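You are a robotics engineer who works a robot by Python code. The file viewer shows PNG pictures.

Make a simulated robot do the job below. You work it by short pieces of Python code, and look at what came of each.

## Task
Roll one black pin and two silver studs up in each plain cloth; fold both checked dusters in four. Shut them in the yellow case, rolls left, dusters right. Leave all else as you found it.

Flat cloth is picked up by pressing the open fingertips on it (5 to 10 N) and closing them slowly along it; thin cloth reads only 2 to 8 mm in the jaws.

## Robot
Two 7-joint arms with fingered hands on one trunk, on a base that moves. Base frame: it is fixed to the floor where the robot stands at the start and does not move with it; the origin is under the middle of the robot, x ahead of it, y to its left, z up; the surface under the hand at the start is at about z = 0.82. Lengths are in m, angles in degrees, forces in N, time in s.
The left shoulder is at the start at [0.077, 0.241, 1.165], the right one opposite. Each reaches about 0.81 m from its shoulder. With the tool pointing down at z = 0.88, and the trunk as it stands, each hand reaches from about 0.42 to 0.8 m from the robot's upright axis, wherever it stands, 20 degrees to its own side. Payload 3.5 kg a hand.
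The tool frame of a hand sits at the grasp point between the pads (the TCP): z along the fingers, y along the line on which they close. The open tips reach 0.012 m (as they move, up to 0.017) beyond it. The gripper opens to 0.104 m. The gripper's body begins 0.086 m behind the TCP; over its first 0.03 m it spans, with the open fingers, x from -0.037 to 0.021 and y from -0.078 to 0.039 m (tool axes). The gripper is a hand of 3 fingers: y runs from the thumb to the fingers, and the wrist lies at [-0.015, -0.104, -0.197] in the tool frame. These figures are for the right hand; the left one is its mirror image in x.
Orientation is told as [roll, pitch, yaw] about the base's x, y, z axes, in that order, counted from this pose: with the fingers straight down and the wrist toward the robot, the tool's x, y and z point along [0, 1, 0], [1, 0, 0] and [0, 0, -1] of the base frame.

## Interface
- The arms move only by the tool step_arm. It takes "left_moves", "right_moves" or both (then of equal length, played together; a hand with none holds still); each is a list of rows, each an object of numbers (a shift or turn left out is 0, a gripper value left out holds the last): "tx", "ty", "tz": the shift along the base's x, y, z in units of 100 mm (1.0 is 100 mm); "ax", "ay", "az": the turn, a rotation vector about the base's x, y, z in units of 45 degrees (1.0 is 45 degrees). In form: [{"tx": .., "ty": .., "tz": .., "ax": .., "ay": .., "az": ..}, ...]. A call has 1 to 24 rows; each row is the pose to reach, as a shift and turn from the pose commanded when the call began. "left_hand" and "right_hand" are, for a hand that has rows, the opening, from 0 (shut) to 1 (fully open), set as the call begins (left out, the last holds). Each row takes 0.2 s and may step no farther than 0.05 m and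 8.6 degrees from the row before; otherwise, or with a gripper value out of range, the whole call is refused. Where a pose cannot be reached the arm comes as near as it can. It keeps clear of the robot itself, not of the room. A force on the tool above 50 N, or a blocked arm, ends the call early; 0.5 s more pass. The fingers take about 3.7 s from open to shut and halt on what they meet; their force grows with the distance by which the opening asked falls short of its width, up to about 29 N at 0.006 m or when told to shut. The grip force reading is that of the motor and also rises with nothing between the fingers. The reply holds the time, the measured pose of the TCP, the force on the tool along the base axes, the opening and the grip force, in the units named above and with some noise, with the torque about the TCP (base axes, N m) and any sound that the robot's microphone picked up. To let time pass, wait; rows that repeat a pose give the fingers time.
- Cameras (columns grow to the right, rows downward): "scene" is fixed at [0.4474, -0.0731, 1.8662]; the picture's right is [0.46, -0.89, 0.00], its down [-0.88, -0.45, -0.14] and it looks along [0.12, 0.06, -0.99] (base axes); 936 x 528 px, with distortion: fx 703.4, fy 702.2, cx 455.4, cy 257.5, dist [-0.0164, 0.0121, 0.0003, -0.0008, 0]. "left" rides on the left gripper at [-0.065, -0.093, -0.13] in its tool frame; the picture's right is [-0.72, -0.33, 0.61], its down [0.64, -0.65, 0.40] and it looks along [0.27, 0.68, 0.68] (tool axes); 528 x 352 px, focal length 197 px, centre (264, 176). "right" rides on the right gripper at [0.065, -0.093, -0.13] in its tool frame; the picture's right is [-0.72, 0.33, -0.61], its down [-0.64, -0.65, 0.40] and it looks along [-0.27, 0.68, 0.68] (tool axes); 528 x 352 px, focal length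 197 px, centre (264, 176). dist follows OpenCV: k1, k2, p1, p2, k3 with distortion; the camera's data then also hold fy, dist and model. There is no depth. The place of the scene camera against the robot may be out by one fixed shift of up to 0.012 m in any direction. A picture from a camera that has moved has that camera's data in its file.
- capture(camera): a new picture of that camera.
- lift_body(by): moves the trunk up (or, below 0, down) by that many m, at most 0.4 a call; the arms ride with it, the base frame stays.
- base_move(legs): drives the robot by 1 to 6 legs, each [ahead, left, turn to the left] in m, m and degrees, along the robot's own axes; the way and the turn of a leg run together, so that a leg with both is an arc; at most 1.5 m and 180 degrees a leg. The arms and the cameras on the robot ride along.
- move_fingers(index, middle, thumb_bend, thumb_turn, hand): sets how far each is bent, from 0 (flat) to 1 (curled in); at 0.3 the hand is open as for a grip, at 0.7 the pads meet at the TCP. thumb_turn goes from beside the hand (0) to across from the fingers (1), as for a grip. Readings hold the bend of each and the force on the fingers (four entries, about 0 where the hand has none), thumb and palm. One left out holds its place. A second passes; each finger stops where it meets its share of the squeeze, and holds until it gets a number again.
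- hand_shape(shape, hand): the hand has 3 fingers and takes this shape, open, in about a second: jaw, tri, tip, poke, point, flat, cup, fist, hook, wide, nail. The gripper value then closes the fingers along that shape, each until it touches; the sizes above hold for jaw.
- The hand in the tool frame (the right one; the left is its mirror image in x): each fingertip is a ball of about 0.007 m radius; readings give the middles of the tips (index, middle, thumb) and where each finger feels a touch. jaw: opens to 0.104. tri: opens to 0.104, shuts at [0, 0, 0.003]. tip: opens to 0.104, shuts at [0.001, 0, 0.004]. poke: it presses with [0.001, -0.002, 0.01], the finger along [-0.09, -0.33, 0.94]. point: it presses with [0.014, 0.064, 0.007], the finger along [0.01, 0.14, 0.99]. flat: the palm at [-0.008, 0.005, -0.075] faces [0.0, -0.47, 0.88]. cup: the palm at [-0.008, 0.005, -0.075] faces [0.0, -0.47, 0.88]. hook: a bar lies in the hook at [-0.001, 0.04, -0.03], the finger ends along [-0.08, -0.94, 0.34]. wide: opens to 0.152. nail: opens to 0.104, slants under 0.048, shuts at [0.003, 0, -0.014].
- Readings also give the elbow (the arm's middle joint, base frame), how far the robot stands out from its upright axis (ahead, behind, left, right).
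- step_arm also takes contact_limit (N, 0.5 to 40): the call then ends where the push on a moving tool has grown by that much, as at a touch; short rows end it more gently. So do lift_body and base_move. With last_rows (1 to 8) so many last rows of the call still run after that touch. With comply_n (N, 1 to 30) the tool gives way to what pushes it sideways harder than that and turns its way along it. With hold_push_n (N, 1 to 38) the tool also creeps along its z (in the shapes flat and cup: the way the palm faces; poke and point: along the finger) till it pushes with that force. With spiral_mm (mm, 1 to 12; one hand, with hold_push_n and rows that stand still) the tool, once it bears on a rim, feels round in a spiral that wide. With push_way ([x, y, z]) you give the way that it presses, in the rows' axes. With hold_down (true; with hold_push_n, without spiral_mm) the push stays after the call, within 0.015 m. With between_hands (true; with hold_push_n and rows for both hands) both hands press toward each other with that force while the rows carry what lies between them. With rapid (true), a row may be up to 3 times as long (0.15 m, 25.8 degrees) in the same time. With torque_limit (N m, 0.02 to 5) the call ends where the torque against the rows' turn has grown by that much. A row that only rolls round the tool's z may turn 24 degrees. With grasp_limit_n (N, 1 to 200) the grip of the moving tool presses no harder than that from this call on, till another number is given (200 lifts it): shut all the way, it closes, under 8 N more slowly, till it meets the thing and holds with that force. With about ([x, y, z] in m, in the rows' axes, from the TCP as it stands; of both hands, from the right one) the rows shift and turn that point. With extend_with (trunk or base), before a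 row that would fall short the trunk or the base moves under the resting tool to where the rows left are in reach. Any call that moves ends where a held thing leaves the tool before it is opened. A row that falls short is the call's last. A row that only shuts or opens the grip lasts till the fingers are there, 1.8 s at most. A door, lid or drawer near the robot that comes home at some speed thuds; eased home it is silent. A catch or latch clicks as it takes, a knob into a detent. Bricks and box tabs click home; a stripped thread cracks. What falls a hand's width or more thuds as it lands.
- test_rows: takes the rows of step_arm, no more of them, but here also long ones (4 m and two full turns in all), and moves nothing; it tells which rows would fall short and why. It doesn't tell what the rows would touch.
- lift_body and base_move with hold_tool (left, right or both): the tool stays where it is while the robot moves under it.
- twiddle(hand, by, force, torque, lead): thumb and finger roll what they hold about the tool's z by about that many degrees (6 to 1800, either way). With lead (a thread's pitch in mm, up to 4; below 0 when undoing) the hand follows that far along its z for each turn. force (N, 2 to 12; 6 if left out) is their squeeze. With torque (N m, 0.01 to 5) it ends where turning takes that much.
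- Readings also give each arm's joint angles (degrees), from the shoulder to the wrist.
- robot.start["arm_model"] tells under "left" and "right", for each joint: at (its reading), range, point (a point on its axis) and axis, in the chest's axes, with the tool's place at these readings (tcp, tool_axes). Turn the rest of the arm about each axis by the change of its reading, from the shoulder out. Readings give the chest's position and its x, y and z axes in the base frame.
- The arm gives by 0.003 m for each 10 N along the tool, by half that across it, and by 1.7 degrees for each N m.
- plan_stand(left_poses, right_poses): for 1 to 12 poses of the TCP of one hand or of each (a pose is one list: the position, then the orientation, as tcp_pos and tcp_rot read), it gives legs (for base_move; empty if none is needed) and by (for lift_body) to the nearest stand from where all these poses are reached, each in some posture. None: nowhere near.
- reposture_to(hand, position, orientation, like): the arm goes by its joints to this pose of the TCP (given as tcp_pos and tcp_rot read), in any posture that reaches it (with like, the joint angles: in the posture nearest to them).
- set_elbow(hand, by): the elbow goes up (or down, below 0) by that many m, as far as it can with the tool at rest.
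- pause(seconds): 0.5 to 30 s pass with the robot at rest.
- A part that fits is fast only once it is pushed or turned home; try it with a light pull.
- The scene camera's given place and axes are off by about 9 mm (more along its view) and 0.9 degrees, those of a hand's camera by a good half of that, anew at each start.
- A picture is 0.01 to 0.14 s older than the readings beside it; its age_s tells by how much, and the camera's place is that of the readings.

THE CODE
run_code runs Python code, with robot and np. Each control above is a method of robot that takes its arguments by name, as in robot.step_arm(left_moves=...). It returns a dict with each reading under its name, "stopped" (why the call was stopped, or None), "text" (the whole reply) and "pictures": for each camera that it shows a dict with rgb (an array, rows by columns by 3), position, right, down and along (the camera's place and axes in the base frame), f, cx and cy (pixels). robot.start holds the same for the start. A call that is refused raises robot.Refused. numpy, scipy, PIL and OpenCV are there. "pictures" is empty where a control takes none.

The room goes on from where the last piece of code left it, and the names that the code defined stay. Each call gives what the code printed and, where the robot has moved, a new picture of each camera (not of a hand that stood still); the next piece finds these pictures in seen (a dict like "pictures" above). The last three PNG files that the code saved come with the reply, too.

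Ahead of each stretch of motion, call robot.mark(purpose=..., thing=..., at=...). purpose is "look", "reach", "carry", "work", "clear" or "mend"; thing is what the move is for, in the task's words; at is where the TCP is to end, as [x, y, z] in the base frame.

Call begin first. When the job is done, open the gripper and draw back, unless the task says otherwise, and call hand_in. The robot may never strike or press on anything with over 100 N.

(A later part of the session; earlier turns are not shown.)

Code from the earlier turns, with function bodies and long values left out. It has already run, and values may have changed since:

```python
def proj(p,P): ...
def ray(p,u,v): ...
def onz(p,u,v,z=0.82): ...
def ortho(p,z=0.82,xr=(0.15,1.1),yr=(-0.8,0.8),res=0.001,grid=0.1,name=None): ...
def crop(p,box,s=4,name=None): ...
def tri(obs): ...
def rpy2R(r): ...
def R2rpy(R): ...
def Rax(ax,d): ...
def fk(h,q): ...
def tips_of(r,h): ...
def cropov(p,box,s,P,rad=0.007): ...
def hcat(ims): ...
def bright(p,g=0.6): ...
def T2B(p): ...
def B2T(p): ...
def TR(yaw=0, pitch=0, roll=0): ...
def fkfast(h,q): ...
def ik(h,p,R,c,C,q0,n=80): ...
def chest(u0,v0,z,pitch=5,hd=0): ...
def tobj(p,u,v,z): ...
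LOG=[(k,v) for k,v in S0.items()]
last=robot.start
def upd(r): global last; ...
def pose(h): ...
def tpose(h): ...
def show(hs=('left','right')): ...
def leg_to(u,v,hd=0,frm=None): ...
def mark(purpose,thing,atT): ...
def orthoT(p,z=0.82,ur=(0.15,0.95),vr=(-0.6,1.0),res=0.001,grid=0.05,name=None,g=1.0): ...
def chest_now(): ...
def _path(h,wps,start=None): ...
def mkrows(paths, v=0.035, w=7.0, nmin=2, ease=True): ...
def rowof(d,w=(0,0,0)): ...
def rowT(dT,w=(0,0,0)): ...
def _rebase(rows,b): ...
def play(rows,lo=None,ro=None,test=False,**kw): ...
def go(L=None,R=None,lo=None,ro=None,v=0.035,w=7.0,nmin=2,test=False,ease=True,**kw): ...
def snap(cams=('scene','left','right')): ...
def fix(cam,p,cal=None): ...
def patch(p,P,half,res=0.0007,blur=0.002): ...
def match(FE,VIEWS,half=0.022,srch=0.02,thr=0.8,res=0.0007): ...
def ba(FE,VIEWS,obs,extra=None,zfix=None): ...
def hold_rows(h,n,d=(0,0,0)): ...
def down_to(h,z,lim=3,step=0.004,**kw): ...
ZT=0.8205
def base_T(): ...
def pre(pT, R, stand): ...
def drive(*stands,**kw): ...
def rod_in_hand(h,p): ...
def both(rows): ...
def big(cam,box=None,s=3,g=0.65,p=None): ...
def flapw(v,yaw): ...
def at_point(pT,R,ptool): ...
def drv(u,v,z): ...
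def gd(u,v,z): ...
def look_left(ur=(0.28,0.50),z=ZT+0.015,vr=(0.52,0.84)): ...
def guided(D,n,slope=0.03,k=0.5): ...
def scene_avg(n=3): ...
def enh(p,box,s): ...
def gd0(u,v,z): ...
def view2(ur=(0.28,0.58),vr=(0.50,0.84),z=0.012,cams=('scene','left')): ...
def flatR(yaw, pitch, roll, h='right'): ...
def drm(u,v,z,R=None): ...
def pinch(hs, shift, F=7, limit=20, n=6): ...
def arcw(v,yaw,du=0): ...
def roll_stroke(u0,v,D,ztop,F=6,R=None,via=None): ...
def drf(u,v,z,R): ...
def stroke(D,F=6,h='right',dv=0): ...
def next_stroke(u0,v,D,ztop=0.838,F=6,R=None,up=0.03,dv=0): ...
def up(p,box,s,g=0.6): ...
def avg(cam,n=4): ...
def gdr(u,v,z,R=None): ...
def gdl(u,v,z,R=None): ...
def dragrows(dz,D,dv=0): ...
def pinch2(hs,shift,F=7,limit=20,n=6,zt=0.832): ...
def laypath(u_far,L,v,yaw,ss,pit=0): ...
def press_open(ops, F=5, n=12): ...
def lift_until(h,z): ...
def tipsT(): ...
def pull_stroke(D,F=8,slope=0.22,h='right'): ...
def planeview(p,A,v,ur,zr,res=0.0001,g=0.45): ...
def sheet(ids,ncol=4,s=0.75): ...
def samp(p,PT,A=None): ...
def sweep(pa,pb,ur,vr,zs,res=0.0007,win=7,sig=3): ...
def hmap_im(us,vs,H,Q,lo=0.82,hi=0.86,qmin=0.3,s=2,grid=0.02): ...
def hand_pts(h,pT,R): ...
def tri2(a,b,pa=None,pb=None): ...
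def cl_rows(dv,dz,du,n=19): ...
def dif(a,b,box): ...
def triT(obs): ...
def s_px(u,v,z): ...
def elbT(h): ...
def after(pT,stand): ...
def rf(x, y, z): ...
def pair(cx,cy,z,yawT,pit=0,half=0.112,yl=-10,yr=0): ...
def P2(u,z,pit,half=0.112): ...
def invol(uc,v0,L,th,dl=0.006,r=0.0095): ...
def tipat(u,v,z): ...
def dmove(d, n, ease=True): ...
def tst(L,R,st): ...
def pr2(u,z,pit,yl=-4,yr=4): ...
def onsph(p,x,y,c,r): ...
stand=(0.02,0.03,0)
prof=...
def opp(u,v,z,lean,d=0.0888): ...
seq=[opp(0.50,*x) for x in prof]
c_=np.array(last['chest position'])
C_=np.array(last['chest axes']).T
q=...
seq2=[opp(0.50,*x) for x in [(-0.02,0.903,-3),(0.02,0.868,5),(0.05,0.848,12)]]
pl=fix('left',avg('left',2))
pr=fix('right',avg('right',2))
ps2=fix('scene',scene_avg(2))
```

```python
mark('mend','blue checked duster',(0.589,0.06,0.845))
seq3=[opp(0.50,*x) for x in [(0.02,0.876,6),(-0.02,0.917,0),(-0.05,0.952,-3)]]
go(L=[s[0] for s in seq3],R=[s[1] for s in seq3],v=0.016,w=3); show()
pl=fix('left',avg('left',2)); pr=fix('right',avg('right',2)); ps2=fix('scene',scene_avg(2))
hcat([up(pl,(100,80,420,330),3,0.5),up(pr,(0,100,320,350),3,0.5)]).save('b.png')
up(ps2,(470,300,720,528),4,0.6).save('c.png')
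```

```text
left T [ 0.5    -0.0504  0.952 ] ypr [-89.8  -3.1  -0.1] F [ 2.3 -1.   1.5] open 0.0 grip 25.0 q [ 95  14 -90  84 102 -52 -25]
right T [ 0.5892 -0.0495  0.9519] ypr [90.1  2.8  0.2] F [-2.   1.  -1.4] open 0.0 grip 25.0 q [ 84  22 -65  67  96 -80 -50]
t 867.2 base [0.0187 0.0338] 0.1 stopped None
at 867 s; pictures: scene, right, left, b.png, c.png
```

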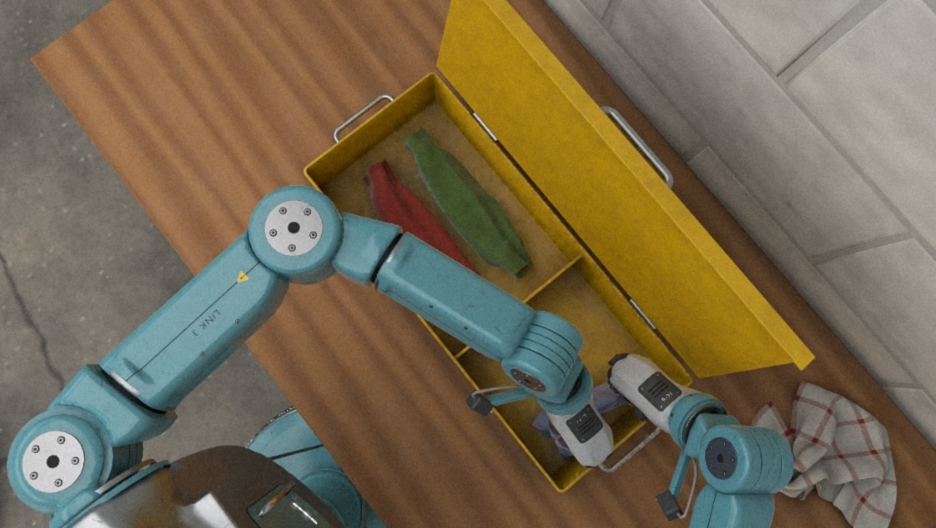

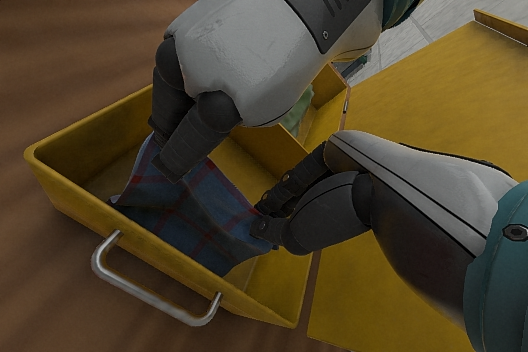

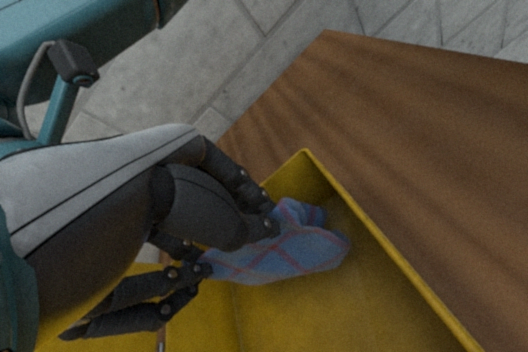

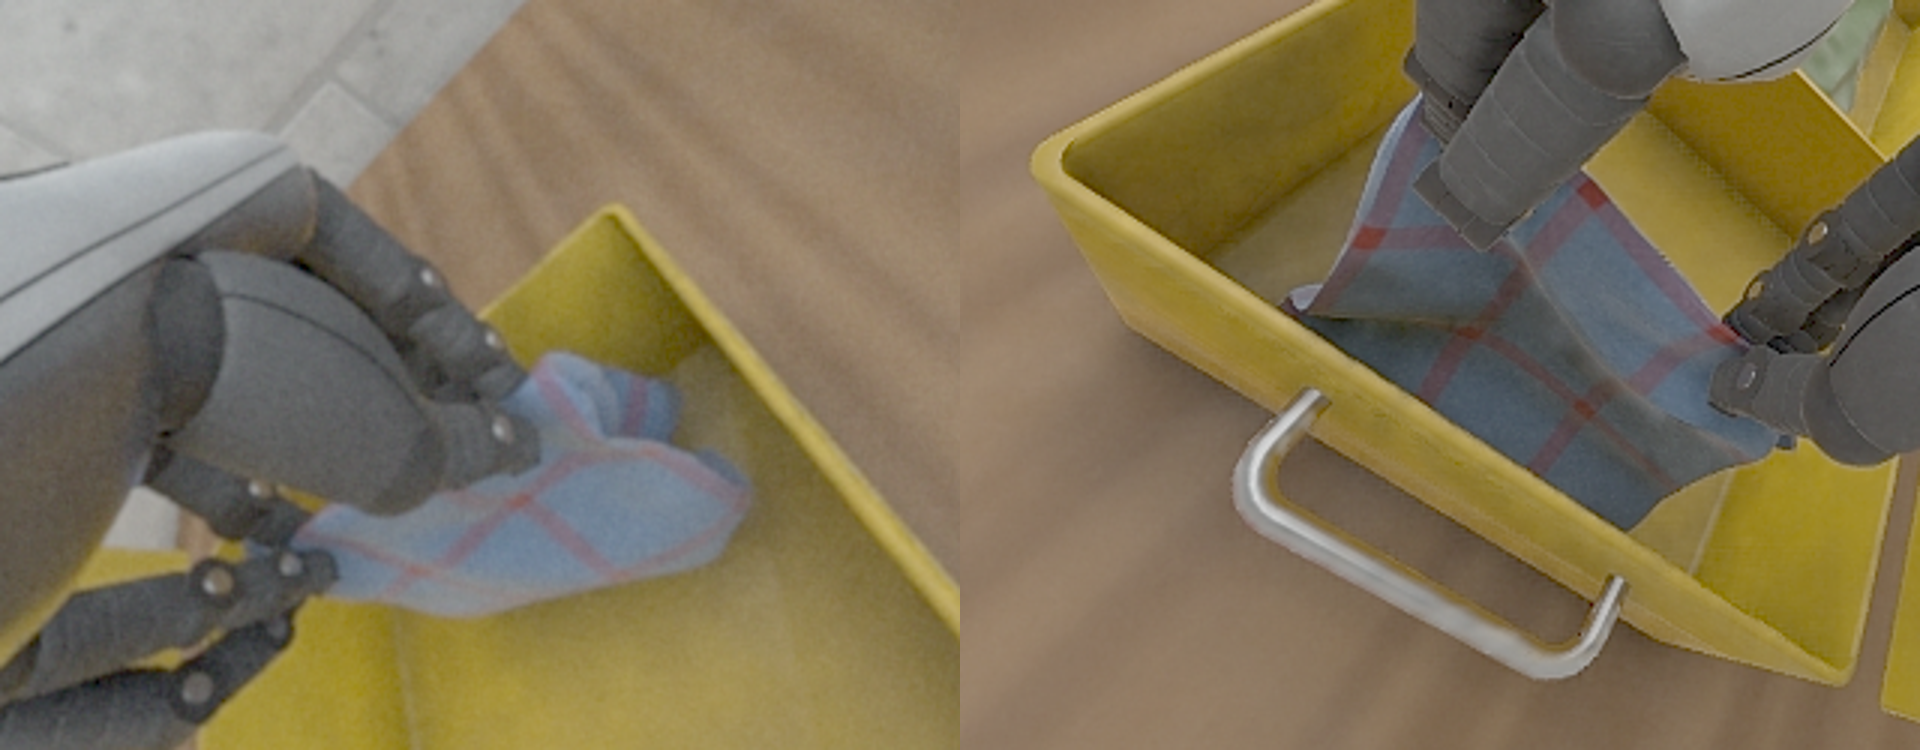

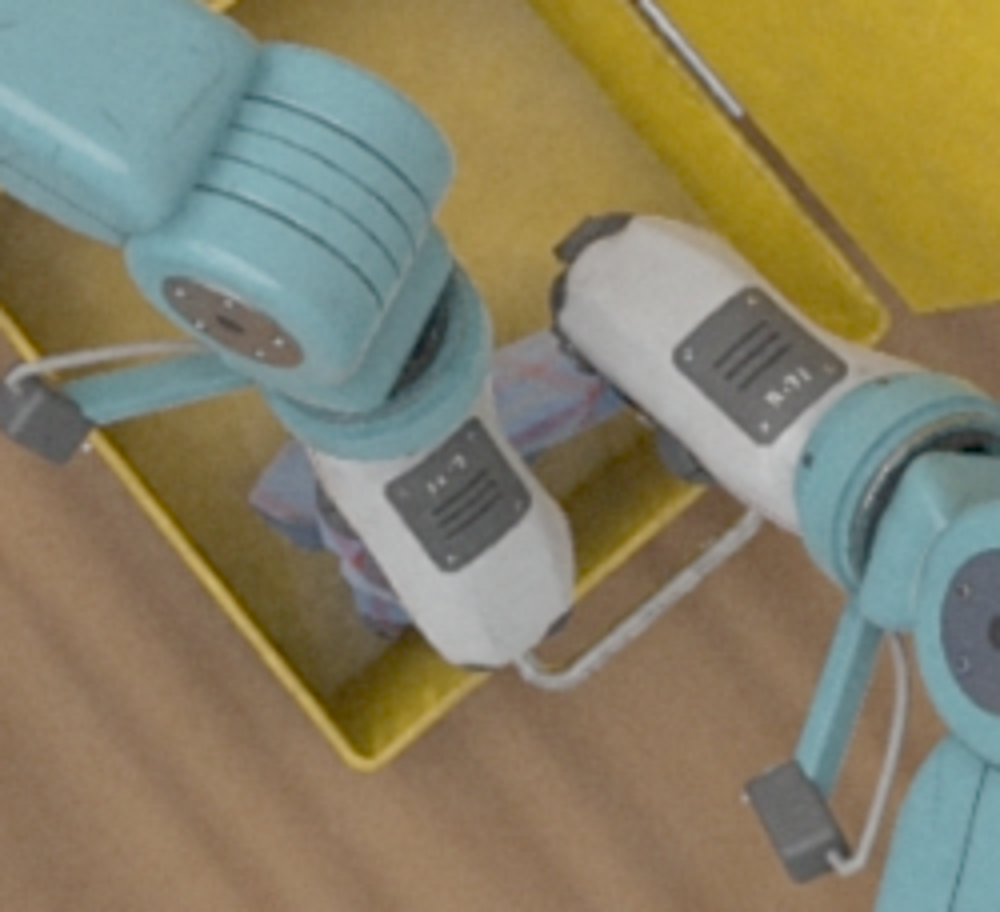

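```python
mark('carry','blue checked duster',(0.589,0.06,0.846))
seq3=[opp(0.50,*x) for x in [(-0.02,0.936,0),(0.018,0.897,6),(0.046,0.863,12),(0.06,0.848,15)]]
go(L=[s[0] for s in seq3],R=[s[1] for s in seq3],v=0.011,w=3); show()
pl=fix('left',avg('left',2)); pr=fix('right',avg('right',2)); ps2=fix('scene',scene_avg(2))
hcat([up(pl,(100,80,420,330),3,0.5),up(pr,(0,100,320,350),3,0.5)]).save('b.png')
hcat([orthoT(p,z=0.832,ur=(0.42,0.70),vr=(-0.14,0.14),res=0.0005,grid=0.02,g=0.6) for p in (pl,pr,ps2)]).save('c.png')
```

```text
left T [0.4997 0.0605 0.8474] ypr [-90.1  15.1   0. ] F [ 1.1 -2.2  1.9] open 0.0 grip 24.8 q [  93   20 -102   86   95  -56  -26]
right T [0.5882 0.0592 0.8483] ypr [ 89.8 -14.6  -0.2] F [-1.2  0.1  2. ] open 0.0 grip 24.5 q [ 70  10 -61  53  99 -62 -66]
t 871.4 base [0.0187 0.0338] 0.1 stopped None
at 872 s; pictures: scene, right, left, b.png, c.png
```

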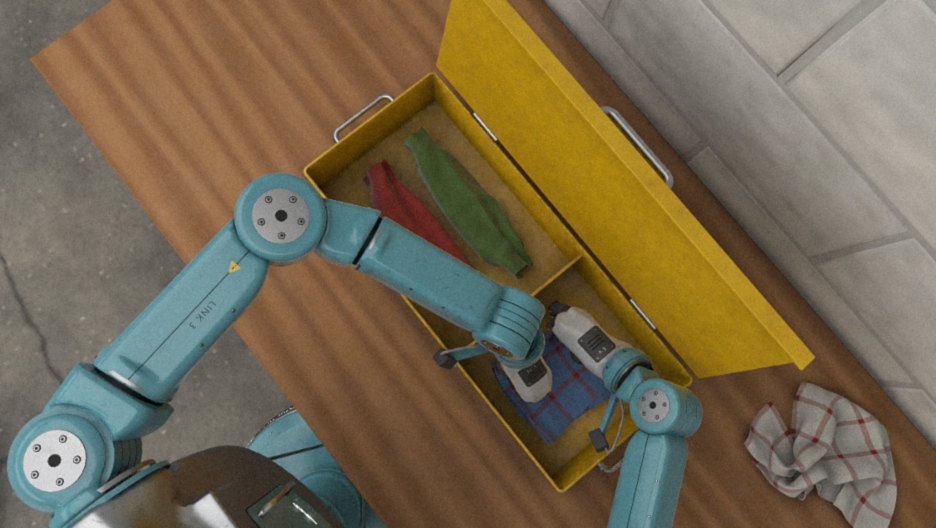

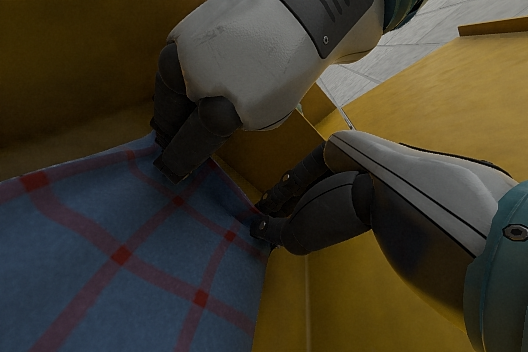

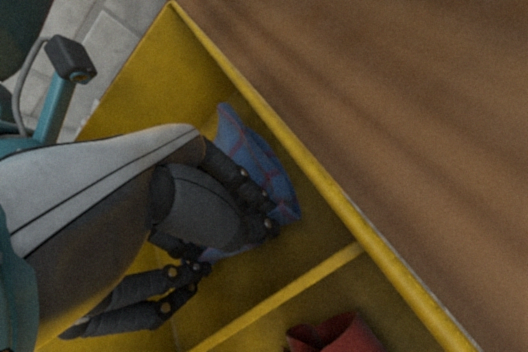

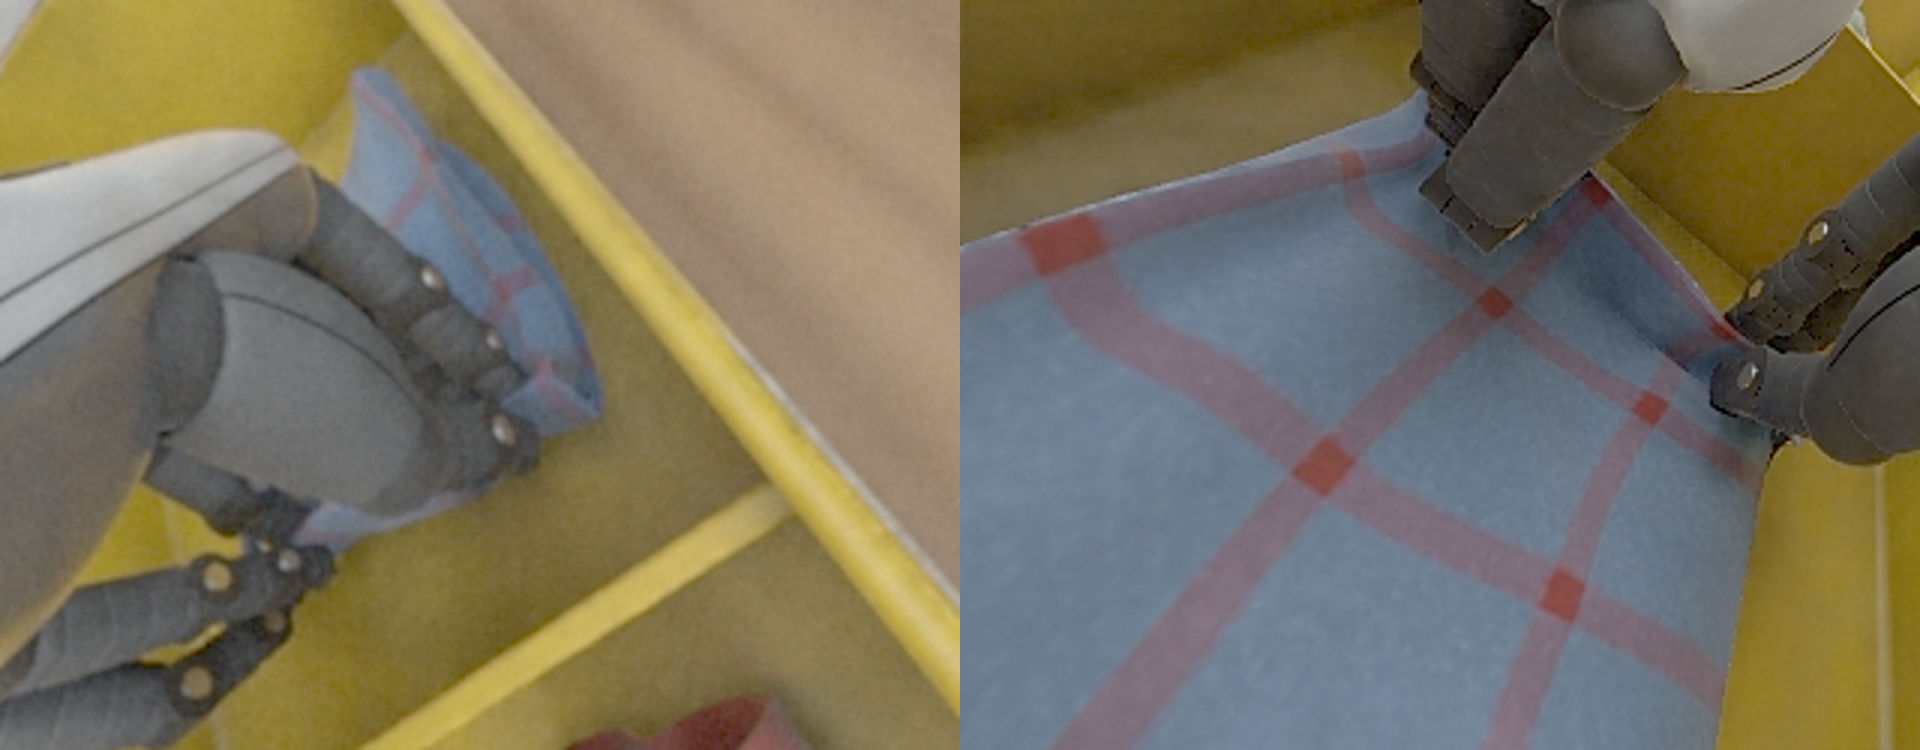

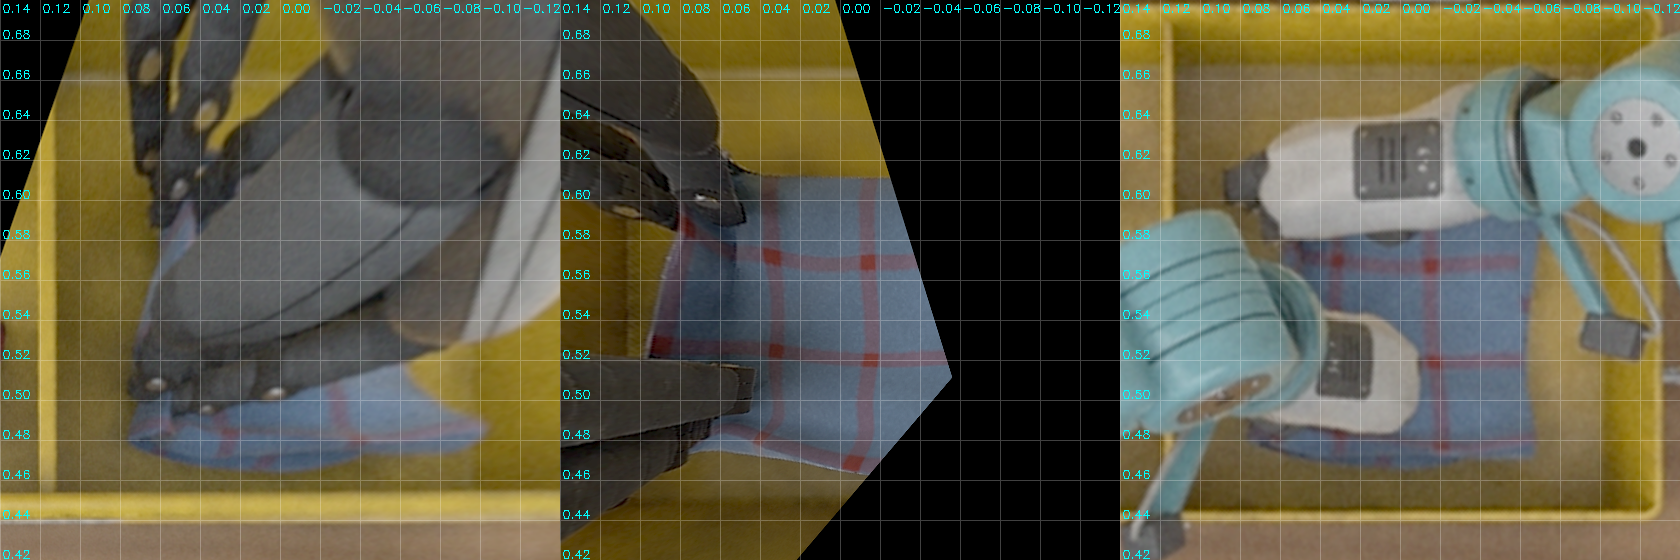

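```python
mark('clear','blue checked duster',(0.589,0.04,0.98))
play(both([rowT((0,0,0.0005*i)) for i in range(1,6)]),lo=0.028,ro=0.028); show()
play(dmove({'left':np.array([0,-0.012,0.07]),'right':np.array([0,-0.012,0.07])},5)); show()
pl=fix('left',avg('left',2)); pr=fix('right',avg('right',2)); ps2=fix('scene',scene_avg(2))
hcat([up(pl,(100,80,420,330),3,0.5),up(pr,(0,100,320,350),3,0.5)]).save('b.png')
hcat([orthoT(p,z=0.834,ur=(0.42,0.70),vr=(-0.14,0.14),res=0.0005,grid=0.02,g=0.6) for p in (pl,pr,ps2)]).save('c.png')
```

```text
left T [0.4996 0.0607 0.8502] ypr [-90.1  15.2  -0.1] F [ 1.2 -1.2  1.8] open 0.028 grip 0.0 q [  94   20 -102   86   95  -56  -26]
right T [0.5887 0.0602 0.8504] ypr [ 89.8 -14.7  -0.2] F [-0.2  0.4  0.2] open 0.0299 grip 0.0 q [ 70  10 -61  53  99 -62 -66]
t 873.4 base [0.0187 0.0338] 0.1 stopped None
left T [0.4996 0.0487 0.9201] ypr [-90.1  15.2  -0.1] F [ 1.  -1.2  0.6] open 0.028 grip 0.1 q [100  19 -98  88 100 -62 -24]
right T [0.5883 0.0478 0.9205] ypr [ 89.8 -14.7  -0.2] F [-0.4  0.5 -0.4] open 0.0299 grip 0.1 q [ 74  14 -59  62  99 -66 -57]
t 875.3 base [0.0187 0.0338] 0.1 stopped None
at 875 s; pictures: scene, right, left, b.png, c.png
```

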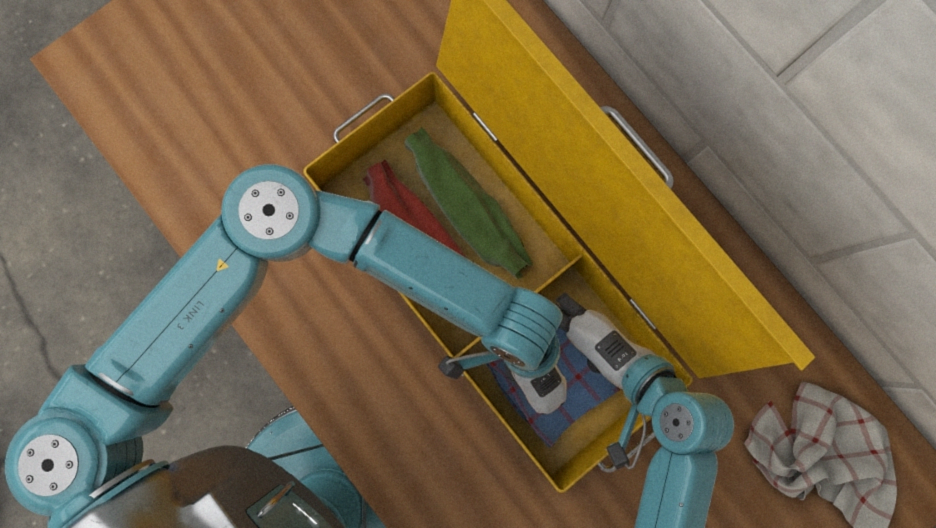

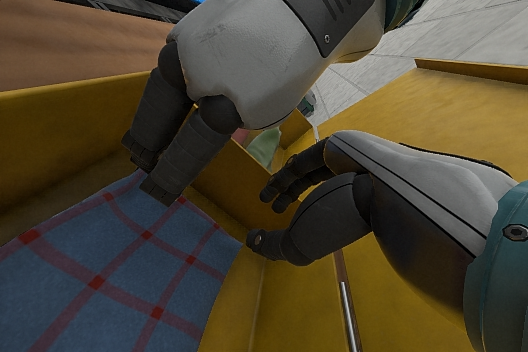

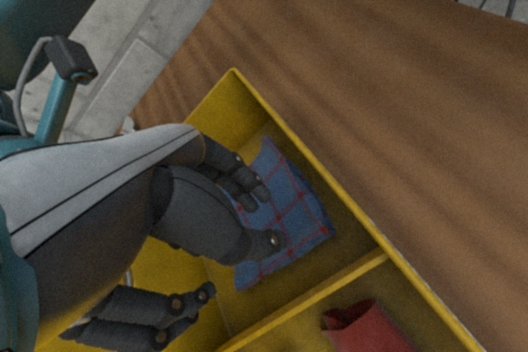

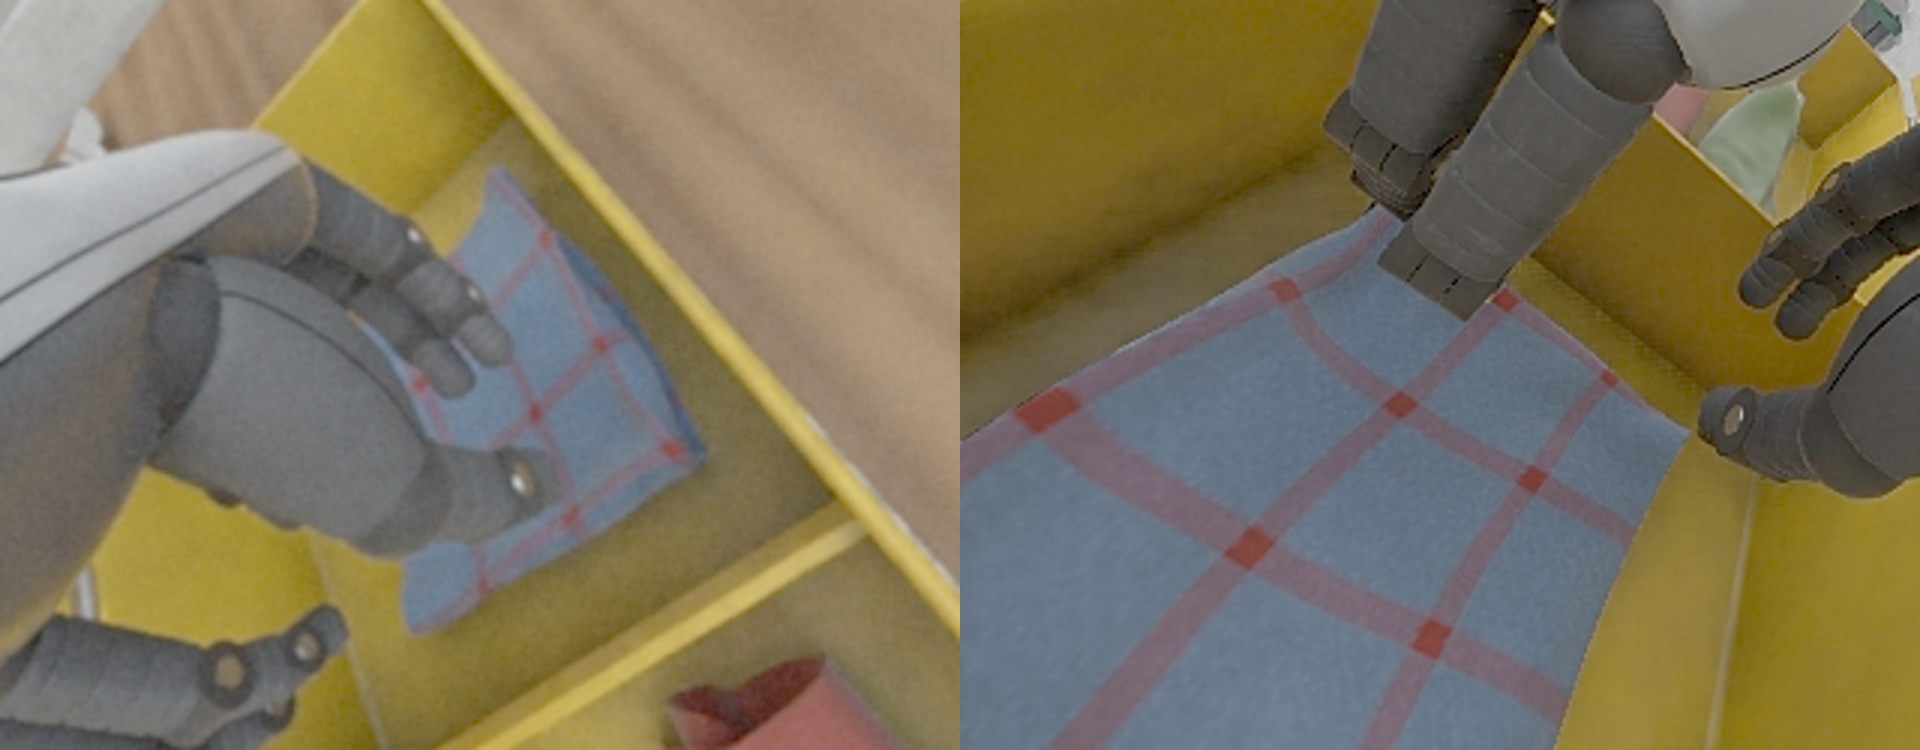

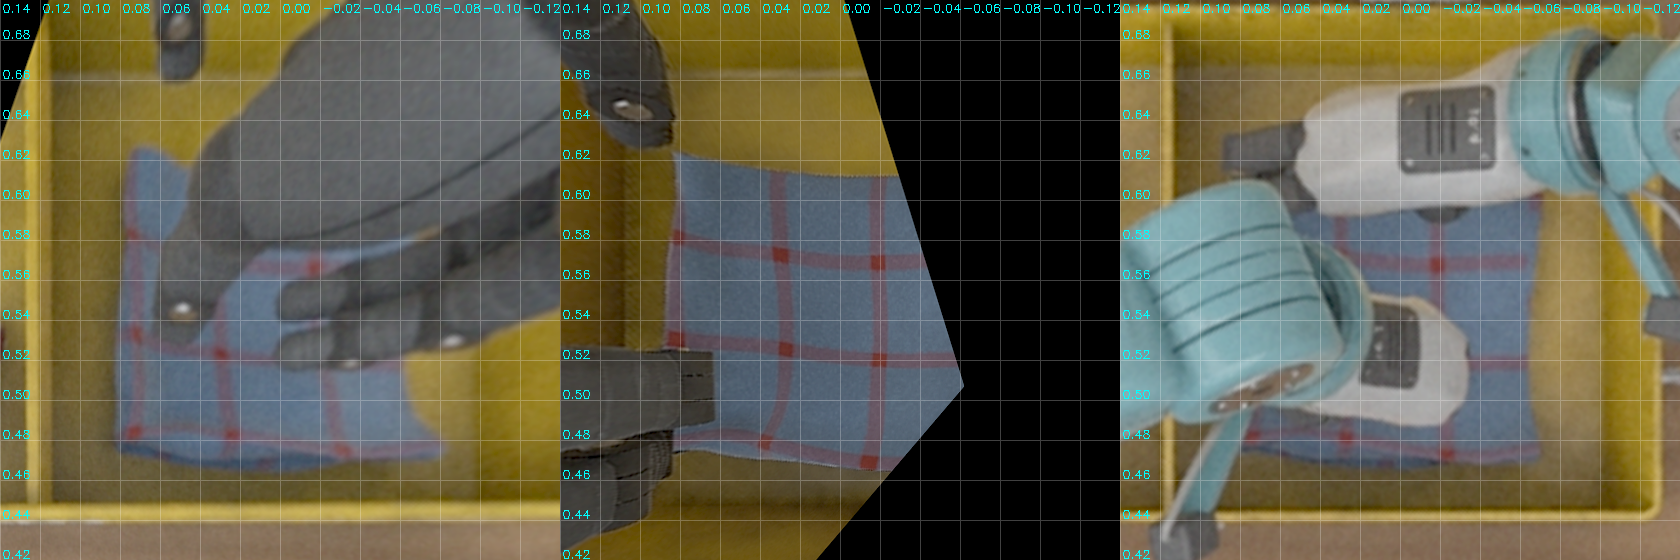

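```python
pg=fix('scene',scene_avg(10))
orthoT(pg,z=ZT+0.012,ur=(0.64,0.92),vr=(-0.53,-0.19),res=0.00028,grid=0.02,g=0.8).save('c.png')
orthoT(pg,z=ZT+0.012,ur=(0.64,0.92),vr=(-0.53,-0.19),res=0.00028,grid=0,g=0.9).save('b.png')
cands=[]
for i,(c,p) in enumerate(LOG):
    if c=='scene': continue
    P=T2B(np.array([[0.68,-0.23,ZT],[0.87,-0.3,ZT],[0.68,-0.40,ZT],[0.85,-0.47,ZT],[0.77,-0.35,ZT]]))
    uv=proj(p,P); ins=((uv[:,0]>0)&(uv[:,0]<528)&(uv[:,1]>0)&(uv[:,1]<352)).sum()
    pos=B2T(p['position']); dd=np.linalg.norm(pos-[0.77,-0.35,ZT])
    if ins>=4: cands.append((round(dd,2),i,c,int(ins),pos.round(2).tolist()))
cands.sort(); print(cands[:30])
```

```text
[(np.float64(0.57), 1033, 'left', 5, [0.44, 0.04, 1.06]), (np.float64(0.57), 1034, 'left', 5, [0.44, 0.04, 1.06]), (np.float64(0.58), 1041, 'left', 5, [0.44, 0.05, 1.08]), (np.float64(0.58), 1042, 'left', 5, [0.44, 0.05, 1.08]), (np.float64(0.6), 1037, 'left', 5, [0.44, 0.12, 0.99]), (np.float64(0.6), 1038, 'left', 5, [0.44, 0.12, 0.99]), (np.float64(0.6), 1045, 'left', 5, [0.44, 0.12, 1.0]), (np.float64(0.6), 1046, 'left', 5, [0.44, 0.12, 1.0]), (np.float64(0.61), 682, 'right', 5, [0.19, -0.33, 1.0]), (np.float64(0.61), 683, 'right', 5, [0.19, -0.33, 1.0]), (np.float64(0.62), 1049, 'left', 5, [0.44, 0.1, 1.07]), (np.float64(0.62), 1050, 'left', 5, [0.44, 0.1, 1.07]), (np.float64(0.63), 684, 'left', 5, [0.18, -0.22, 1.0]), (np.float64(0.63), 685, 'left', 5, [0.18, -0.22, 1.0]), (np.float64(0.63), 686, 'left', 5, [0.18, -0.22, 1.0]), (np.float64(0.63), 687, 'left', 5, [0.18, -0.22, 1.0]), (np.float64(0.65), 673, 'right', 5, [0.18, -0.31, 1.1]), (np.float64(0.65), 674, 'right', 5, [0.18, -0.31, 1.1]), (np.float64(0.65), 675, 'right', 5, [0.18, -0.31, 1.1]), (np.float64(0.66), 650, 'right', 4, [0.52, 0.24, 0.98]), (np.float64(0.66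), 651, 'right', 4, [0.52, 0.24, 0.98]), (np.float64(0.67), 676, 'left', 5, [0.18, -0.2, 1.09]), (np.float64(0.67), 677, 'left', 5, [0.18, -0.2, 1.09]), (np.float64(0.67), 678, 'left', 5, [0.18, -0.2, 1.09]), (np.float64(0.67), 679, 'left', 5, [0.18, -0.2, 1.09]), (np.float64(0.67), 680, 'left', 5, [0.18, -0.2, 1.09]), (np.float64(0.67), 681, 'left', 5, [0.18, -0.2, 1.09]), (np.float64(0.7), 1, 'right', 5, [0.39, -0.04, 1.32]), (np.float64(0.7), 989, 'right', 5, [0.45, 0.23, 1.05]), (np.float64(0.7), 990, 'right', 5, [0.45, 0.23, 1.05])]
at 875 s; pictures: c.png, b.png
```

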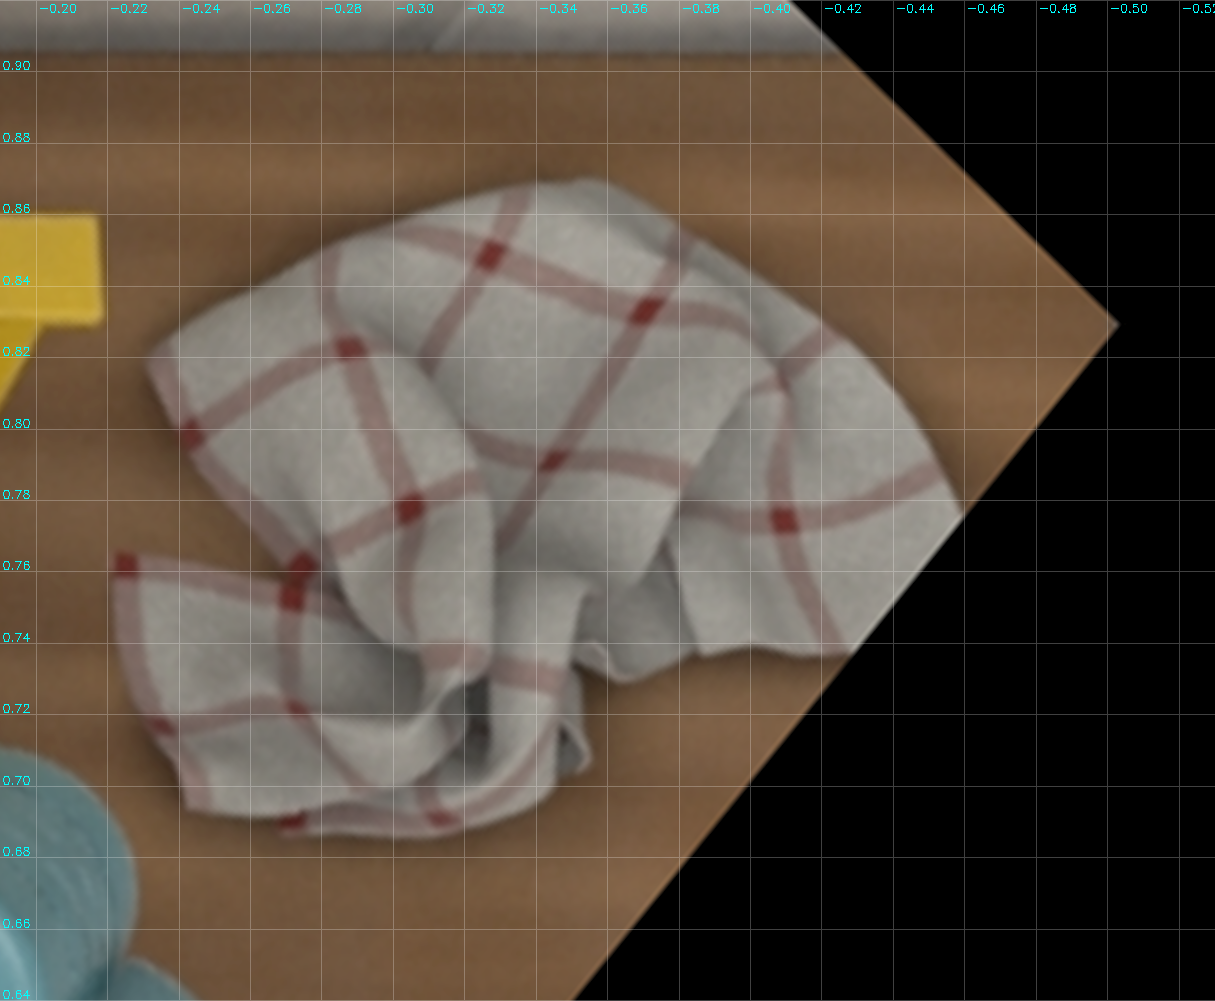

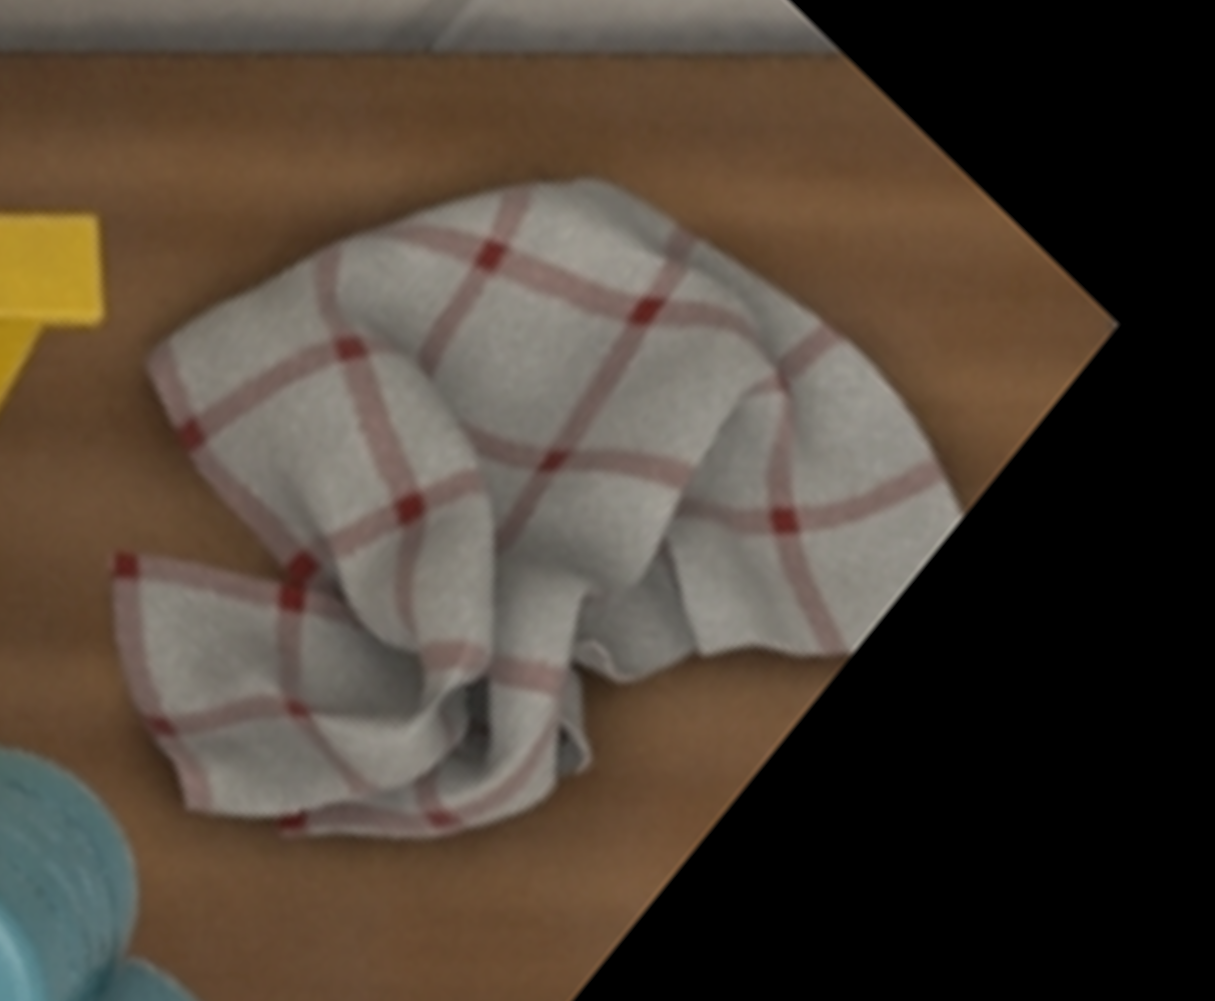

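```python
c_=np.array(last['chest position']); C_=np.array(last['chest axes']).T
def sim(h,seq,st,q=None):
    q=np.array(last[h+'_joint angles'],float) if q is None else q
    for s in seq:
        pp,RR=pre(*s,st); q,err,mg,P=ik(h,T2B(pp),RR,c_,C_,q); print('  ',h,np.round(s[0],3),'err',round(err,4),'margin',round(mg),'elbow',after(B2T(P[3]),st).round(3))
    return q
drag=[((0.60,-0.10,0.99),TR(40)),((0.70,-0.23,0.92),TR(-10)),((0.742,-0.245,0.832),TR(-25)),((0.60,-0.22,0.832),TR(10)),((0.45,-0.21,0.832),TR(40)),((0.34,-0.21,0.832),TR(45))]
for st_ in [(0.0187,0.0338,0),(0.03,0.10,0),(0.03,0.12,5)]:
    print(st_); sim('right',drag,st_)
S2=(-0.02,0.15,-55)
print(S2)
sim('right',[((0.36,-0.2,0.9),TR(-30)),((0.355,-0.235,0.832),TR(-85))],S2)
sim('left',[((0.55,-0.05,1.0),TR(-70)),((0.605,-0.255,0.832),TR(-85))],S2)
```

```text
(0.0187, 0.0338, 0)
   right [ 0.6  -0.1   0.99] err 0.0 margin 46 elbow [ 0.341 -0.374  1.119]
   right [ 0.7  -0.23  0.92] err 0.0 margin 47 elbow [ 0.347 -0.357  1.102]
   right [ 0.742 -0.245  0.832] err 0.0 margin 37 elbow [ 0.372 -0.277  1.076]
   right [ 0.6   -0.22   0.832] err 0.0 margin 49 elbow [ 0.279 -0.421  1.064]
   right [ 0.45  -0.21   0.832] err 0.0 margin 21 elbow [ 0.192 -0.484  1.098]
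   right [ 0.34  -0.21   0.832] err 0.0 margin 3 elbow [ 0.128 -0.506  1.137]
(0.03, 0.1, 0)
   right [ 0.6  -0.1   0.99] err 0.0 margin 46 elbow [ 0.318 -0.349  1.118]
   right [ 0.7  -0.23  0.92] err 0.0 margin 49 elbow [ 0.333 -0.326  1.101]
   right [ 0.742 -0.245  0.832] err 0.0 margin 42 elbow [ 0.367 -0.255  1.073]
   right [ 0.6   -0.22   0.832] err 0.0 margin 49 elbow [ 0.257 -0.384  1.074]
   right [ 0.45  -0.21   0.832] err 0.0 margin 25 elbow [ 0.162 -0.435  1.126]
   right [ 0.34  -0.21   0.832] err 0.0 margin 8 elbow [ 0.099 -0.443  1.186]
(0.03, 0.12, 5)
   right [ 0.6  -0.1   0.99] err 0.0 margin 42 elbow [ 0.314 -0.345  1.121]
   right [ 0.7  -0.23  0.92] err 0.0 margin 50 elbow [ 0.332 -0.323  1.102]
   right [ 0.742 -0.245  0.832] err 0.0 margin 51 elbow [ 0.368 -0.263  1.069]
   right [ 0.6   -0.22   0.832] err 0.0 margin 46 elbow [ 0.256 -0.375  1.092]
   right [ 0.45  -0.21   0.832] err 0.0 margin 24 elbow [ 0.168 -0.413  1.163]
   right [ 0.34  -0.21   0.832] err 0.0 margin 9 elbow [ 0.119 -0.41   1.229]
(-0.02, 0.15, -55)
   right [ 0.36 -0.2   0.9 ] err 0.0 margin 23 elbow [ 0.005 -0.263  1.054]
   right [ 0.355 -0.235  0.832] err 0.0 margin 7 elbow [ 0.058 -0.192  1.039]
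   left [ 0.55 -0.05  1.  ] err 0.0 margin 27 elbow [0.504 0.332 1.179]
   left [ 0.605 -0.255  0.832] err 0.0 margin 42 elbow [0.48  0.089 1.096]
at 875 s; pictures: none, as the robot has not moved
```

```python
S1=(0.03,0.14,5)
mark('reach','grey checked duster',(0.742,-0.245,0.832))
cl,cr=tpose('left')[0],tpose('right')[0]
l1=(rf(0.47,0.20,1.0),TR(-25)); r1=pre((0.59,-0.06,0.995),TR(30),S1); print(l1[0],r1[0])
L=[(cl+[0,0.0,0.055],TR(-85,10)),(cl+[-0.005,0.09,0.08],TR(-55,3)),l1]
R=[(cr+[0,-0.005,0.055],TR(86,-10)),(cr+[-0.01,-0.10,0.075],TR(58,-3)),r1]
t=go(L=L,R=R,test=True)
if 'every row' in t:
    go(L=L,R=R,lo=0.036,ro=0.004,v=0.03,w=7.5)
    drive(S1)
    go(R=[((0.63,-0.20,0.98),TR(0)),((0.70,-0.24,0.915),TR(-20))],v=0.03); show(); print(elbT('right'))
    pr=fix('right',avg('right',4)); ps2=fix('scene',scene_avg(3)); PRG=[pr]
    up(pr,(120,60,400,280),4.5,0.7).save('b.png')
    hcat([orthoT(ps2,z=0.834,ur=(0.42,0.70),vr=(-0.14,0.14),res=0.0004,grid=0.02,g=0.6),orthoT(pr,z=ZT+0.004,ur=(0.64,0.92),vr=(-0.45,-0.17),res=0.0004,grid=0.02,g=0.7)]).save('c.png')
```

```text
[0.4884 0.2346 1.    ] [ 0.5596 -0.2133  0.995 ]
13 rows: every row is in reach
left fingertips at the last pose, as now bent (base frame): [[0.551, -0.001, 0.996], [0.564, 0.01, 0.996], [0.527, 0.035, 0.997]]
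right fingertips at the last pose, as now bent (base frame): [[0.448, -0.413, 0.991], [0.448, -0.43, 0.991], [0.405, -0.42, 0.992]]
left T [0.4808 0.3821 0.9994] ypr [-19.9  -0.1   0. ] F [ 1.8 -0.3  0.9] open 0.0346 grip 0.1 q [111  63 -99 128  70 -61  46]
right T [ 0.7005 -0.2409  0.915 ] ypr [-20.   0.   0.] F [-0.7  0.3 -0.7] open 0.0031 grip 0.1 q [ 77  54 -66  76  49 -66  49]
t 883.3 base [0.0281 0.1393] 5.1 stopped None
[ 0.331 -0.307  1.107]
at 883 s; pictures: scene, right, left, b.png, c.png
```

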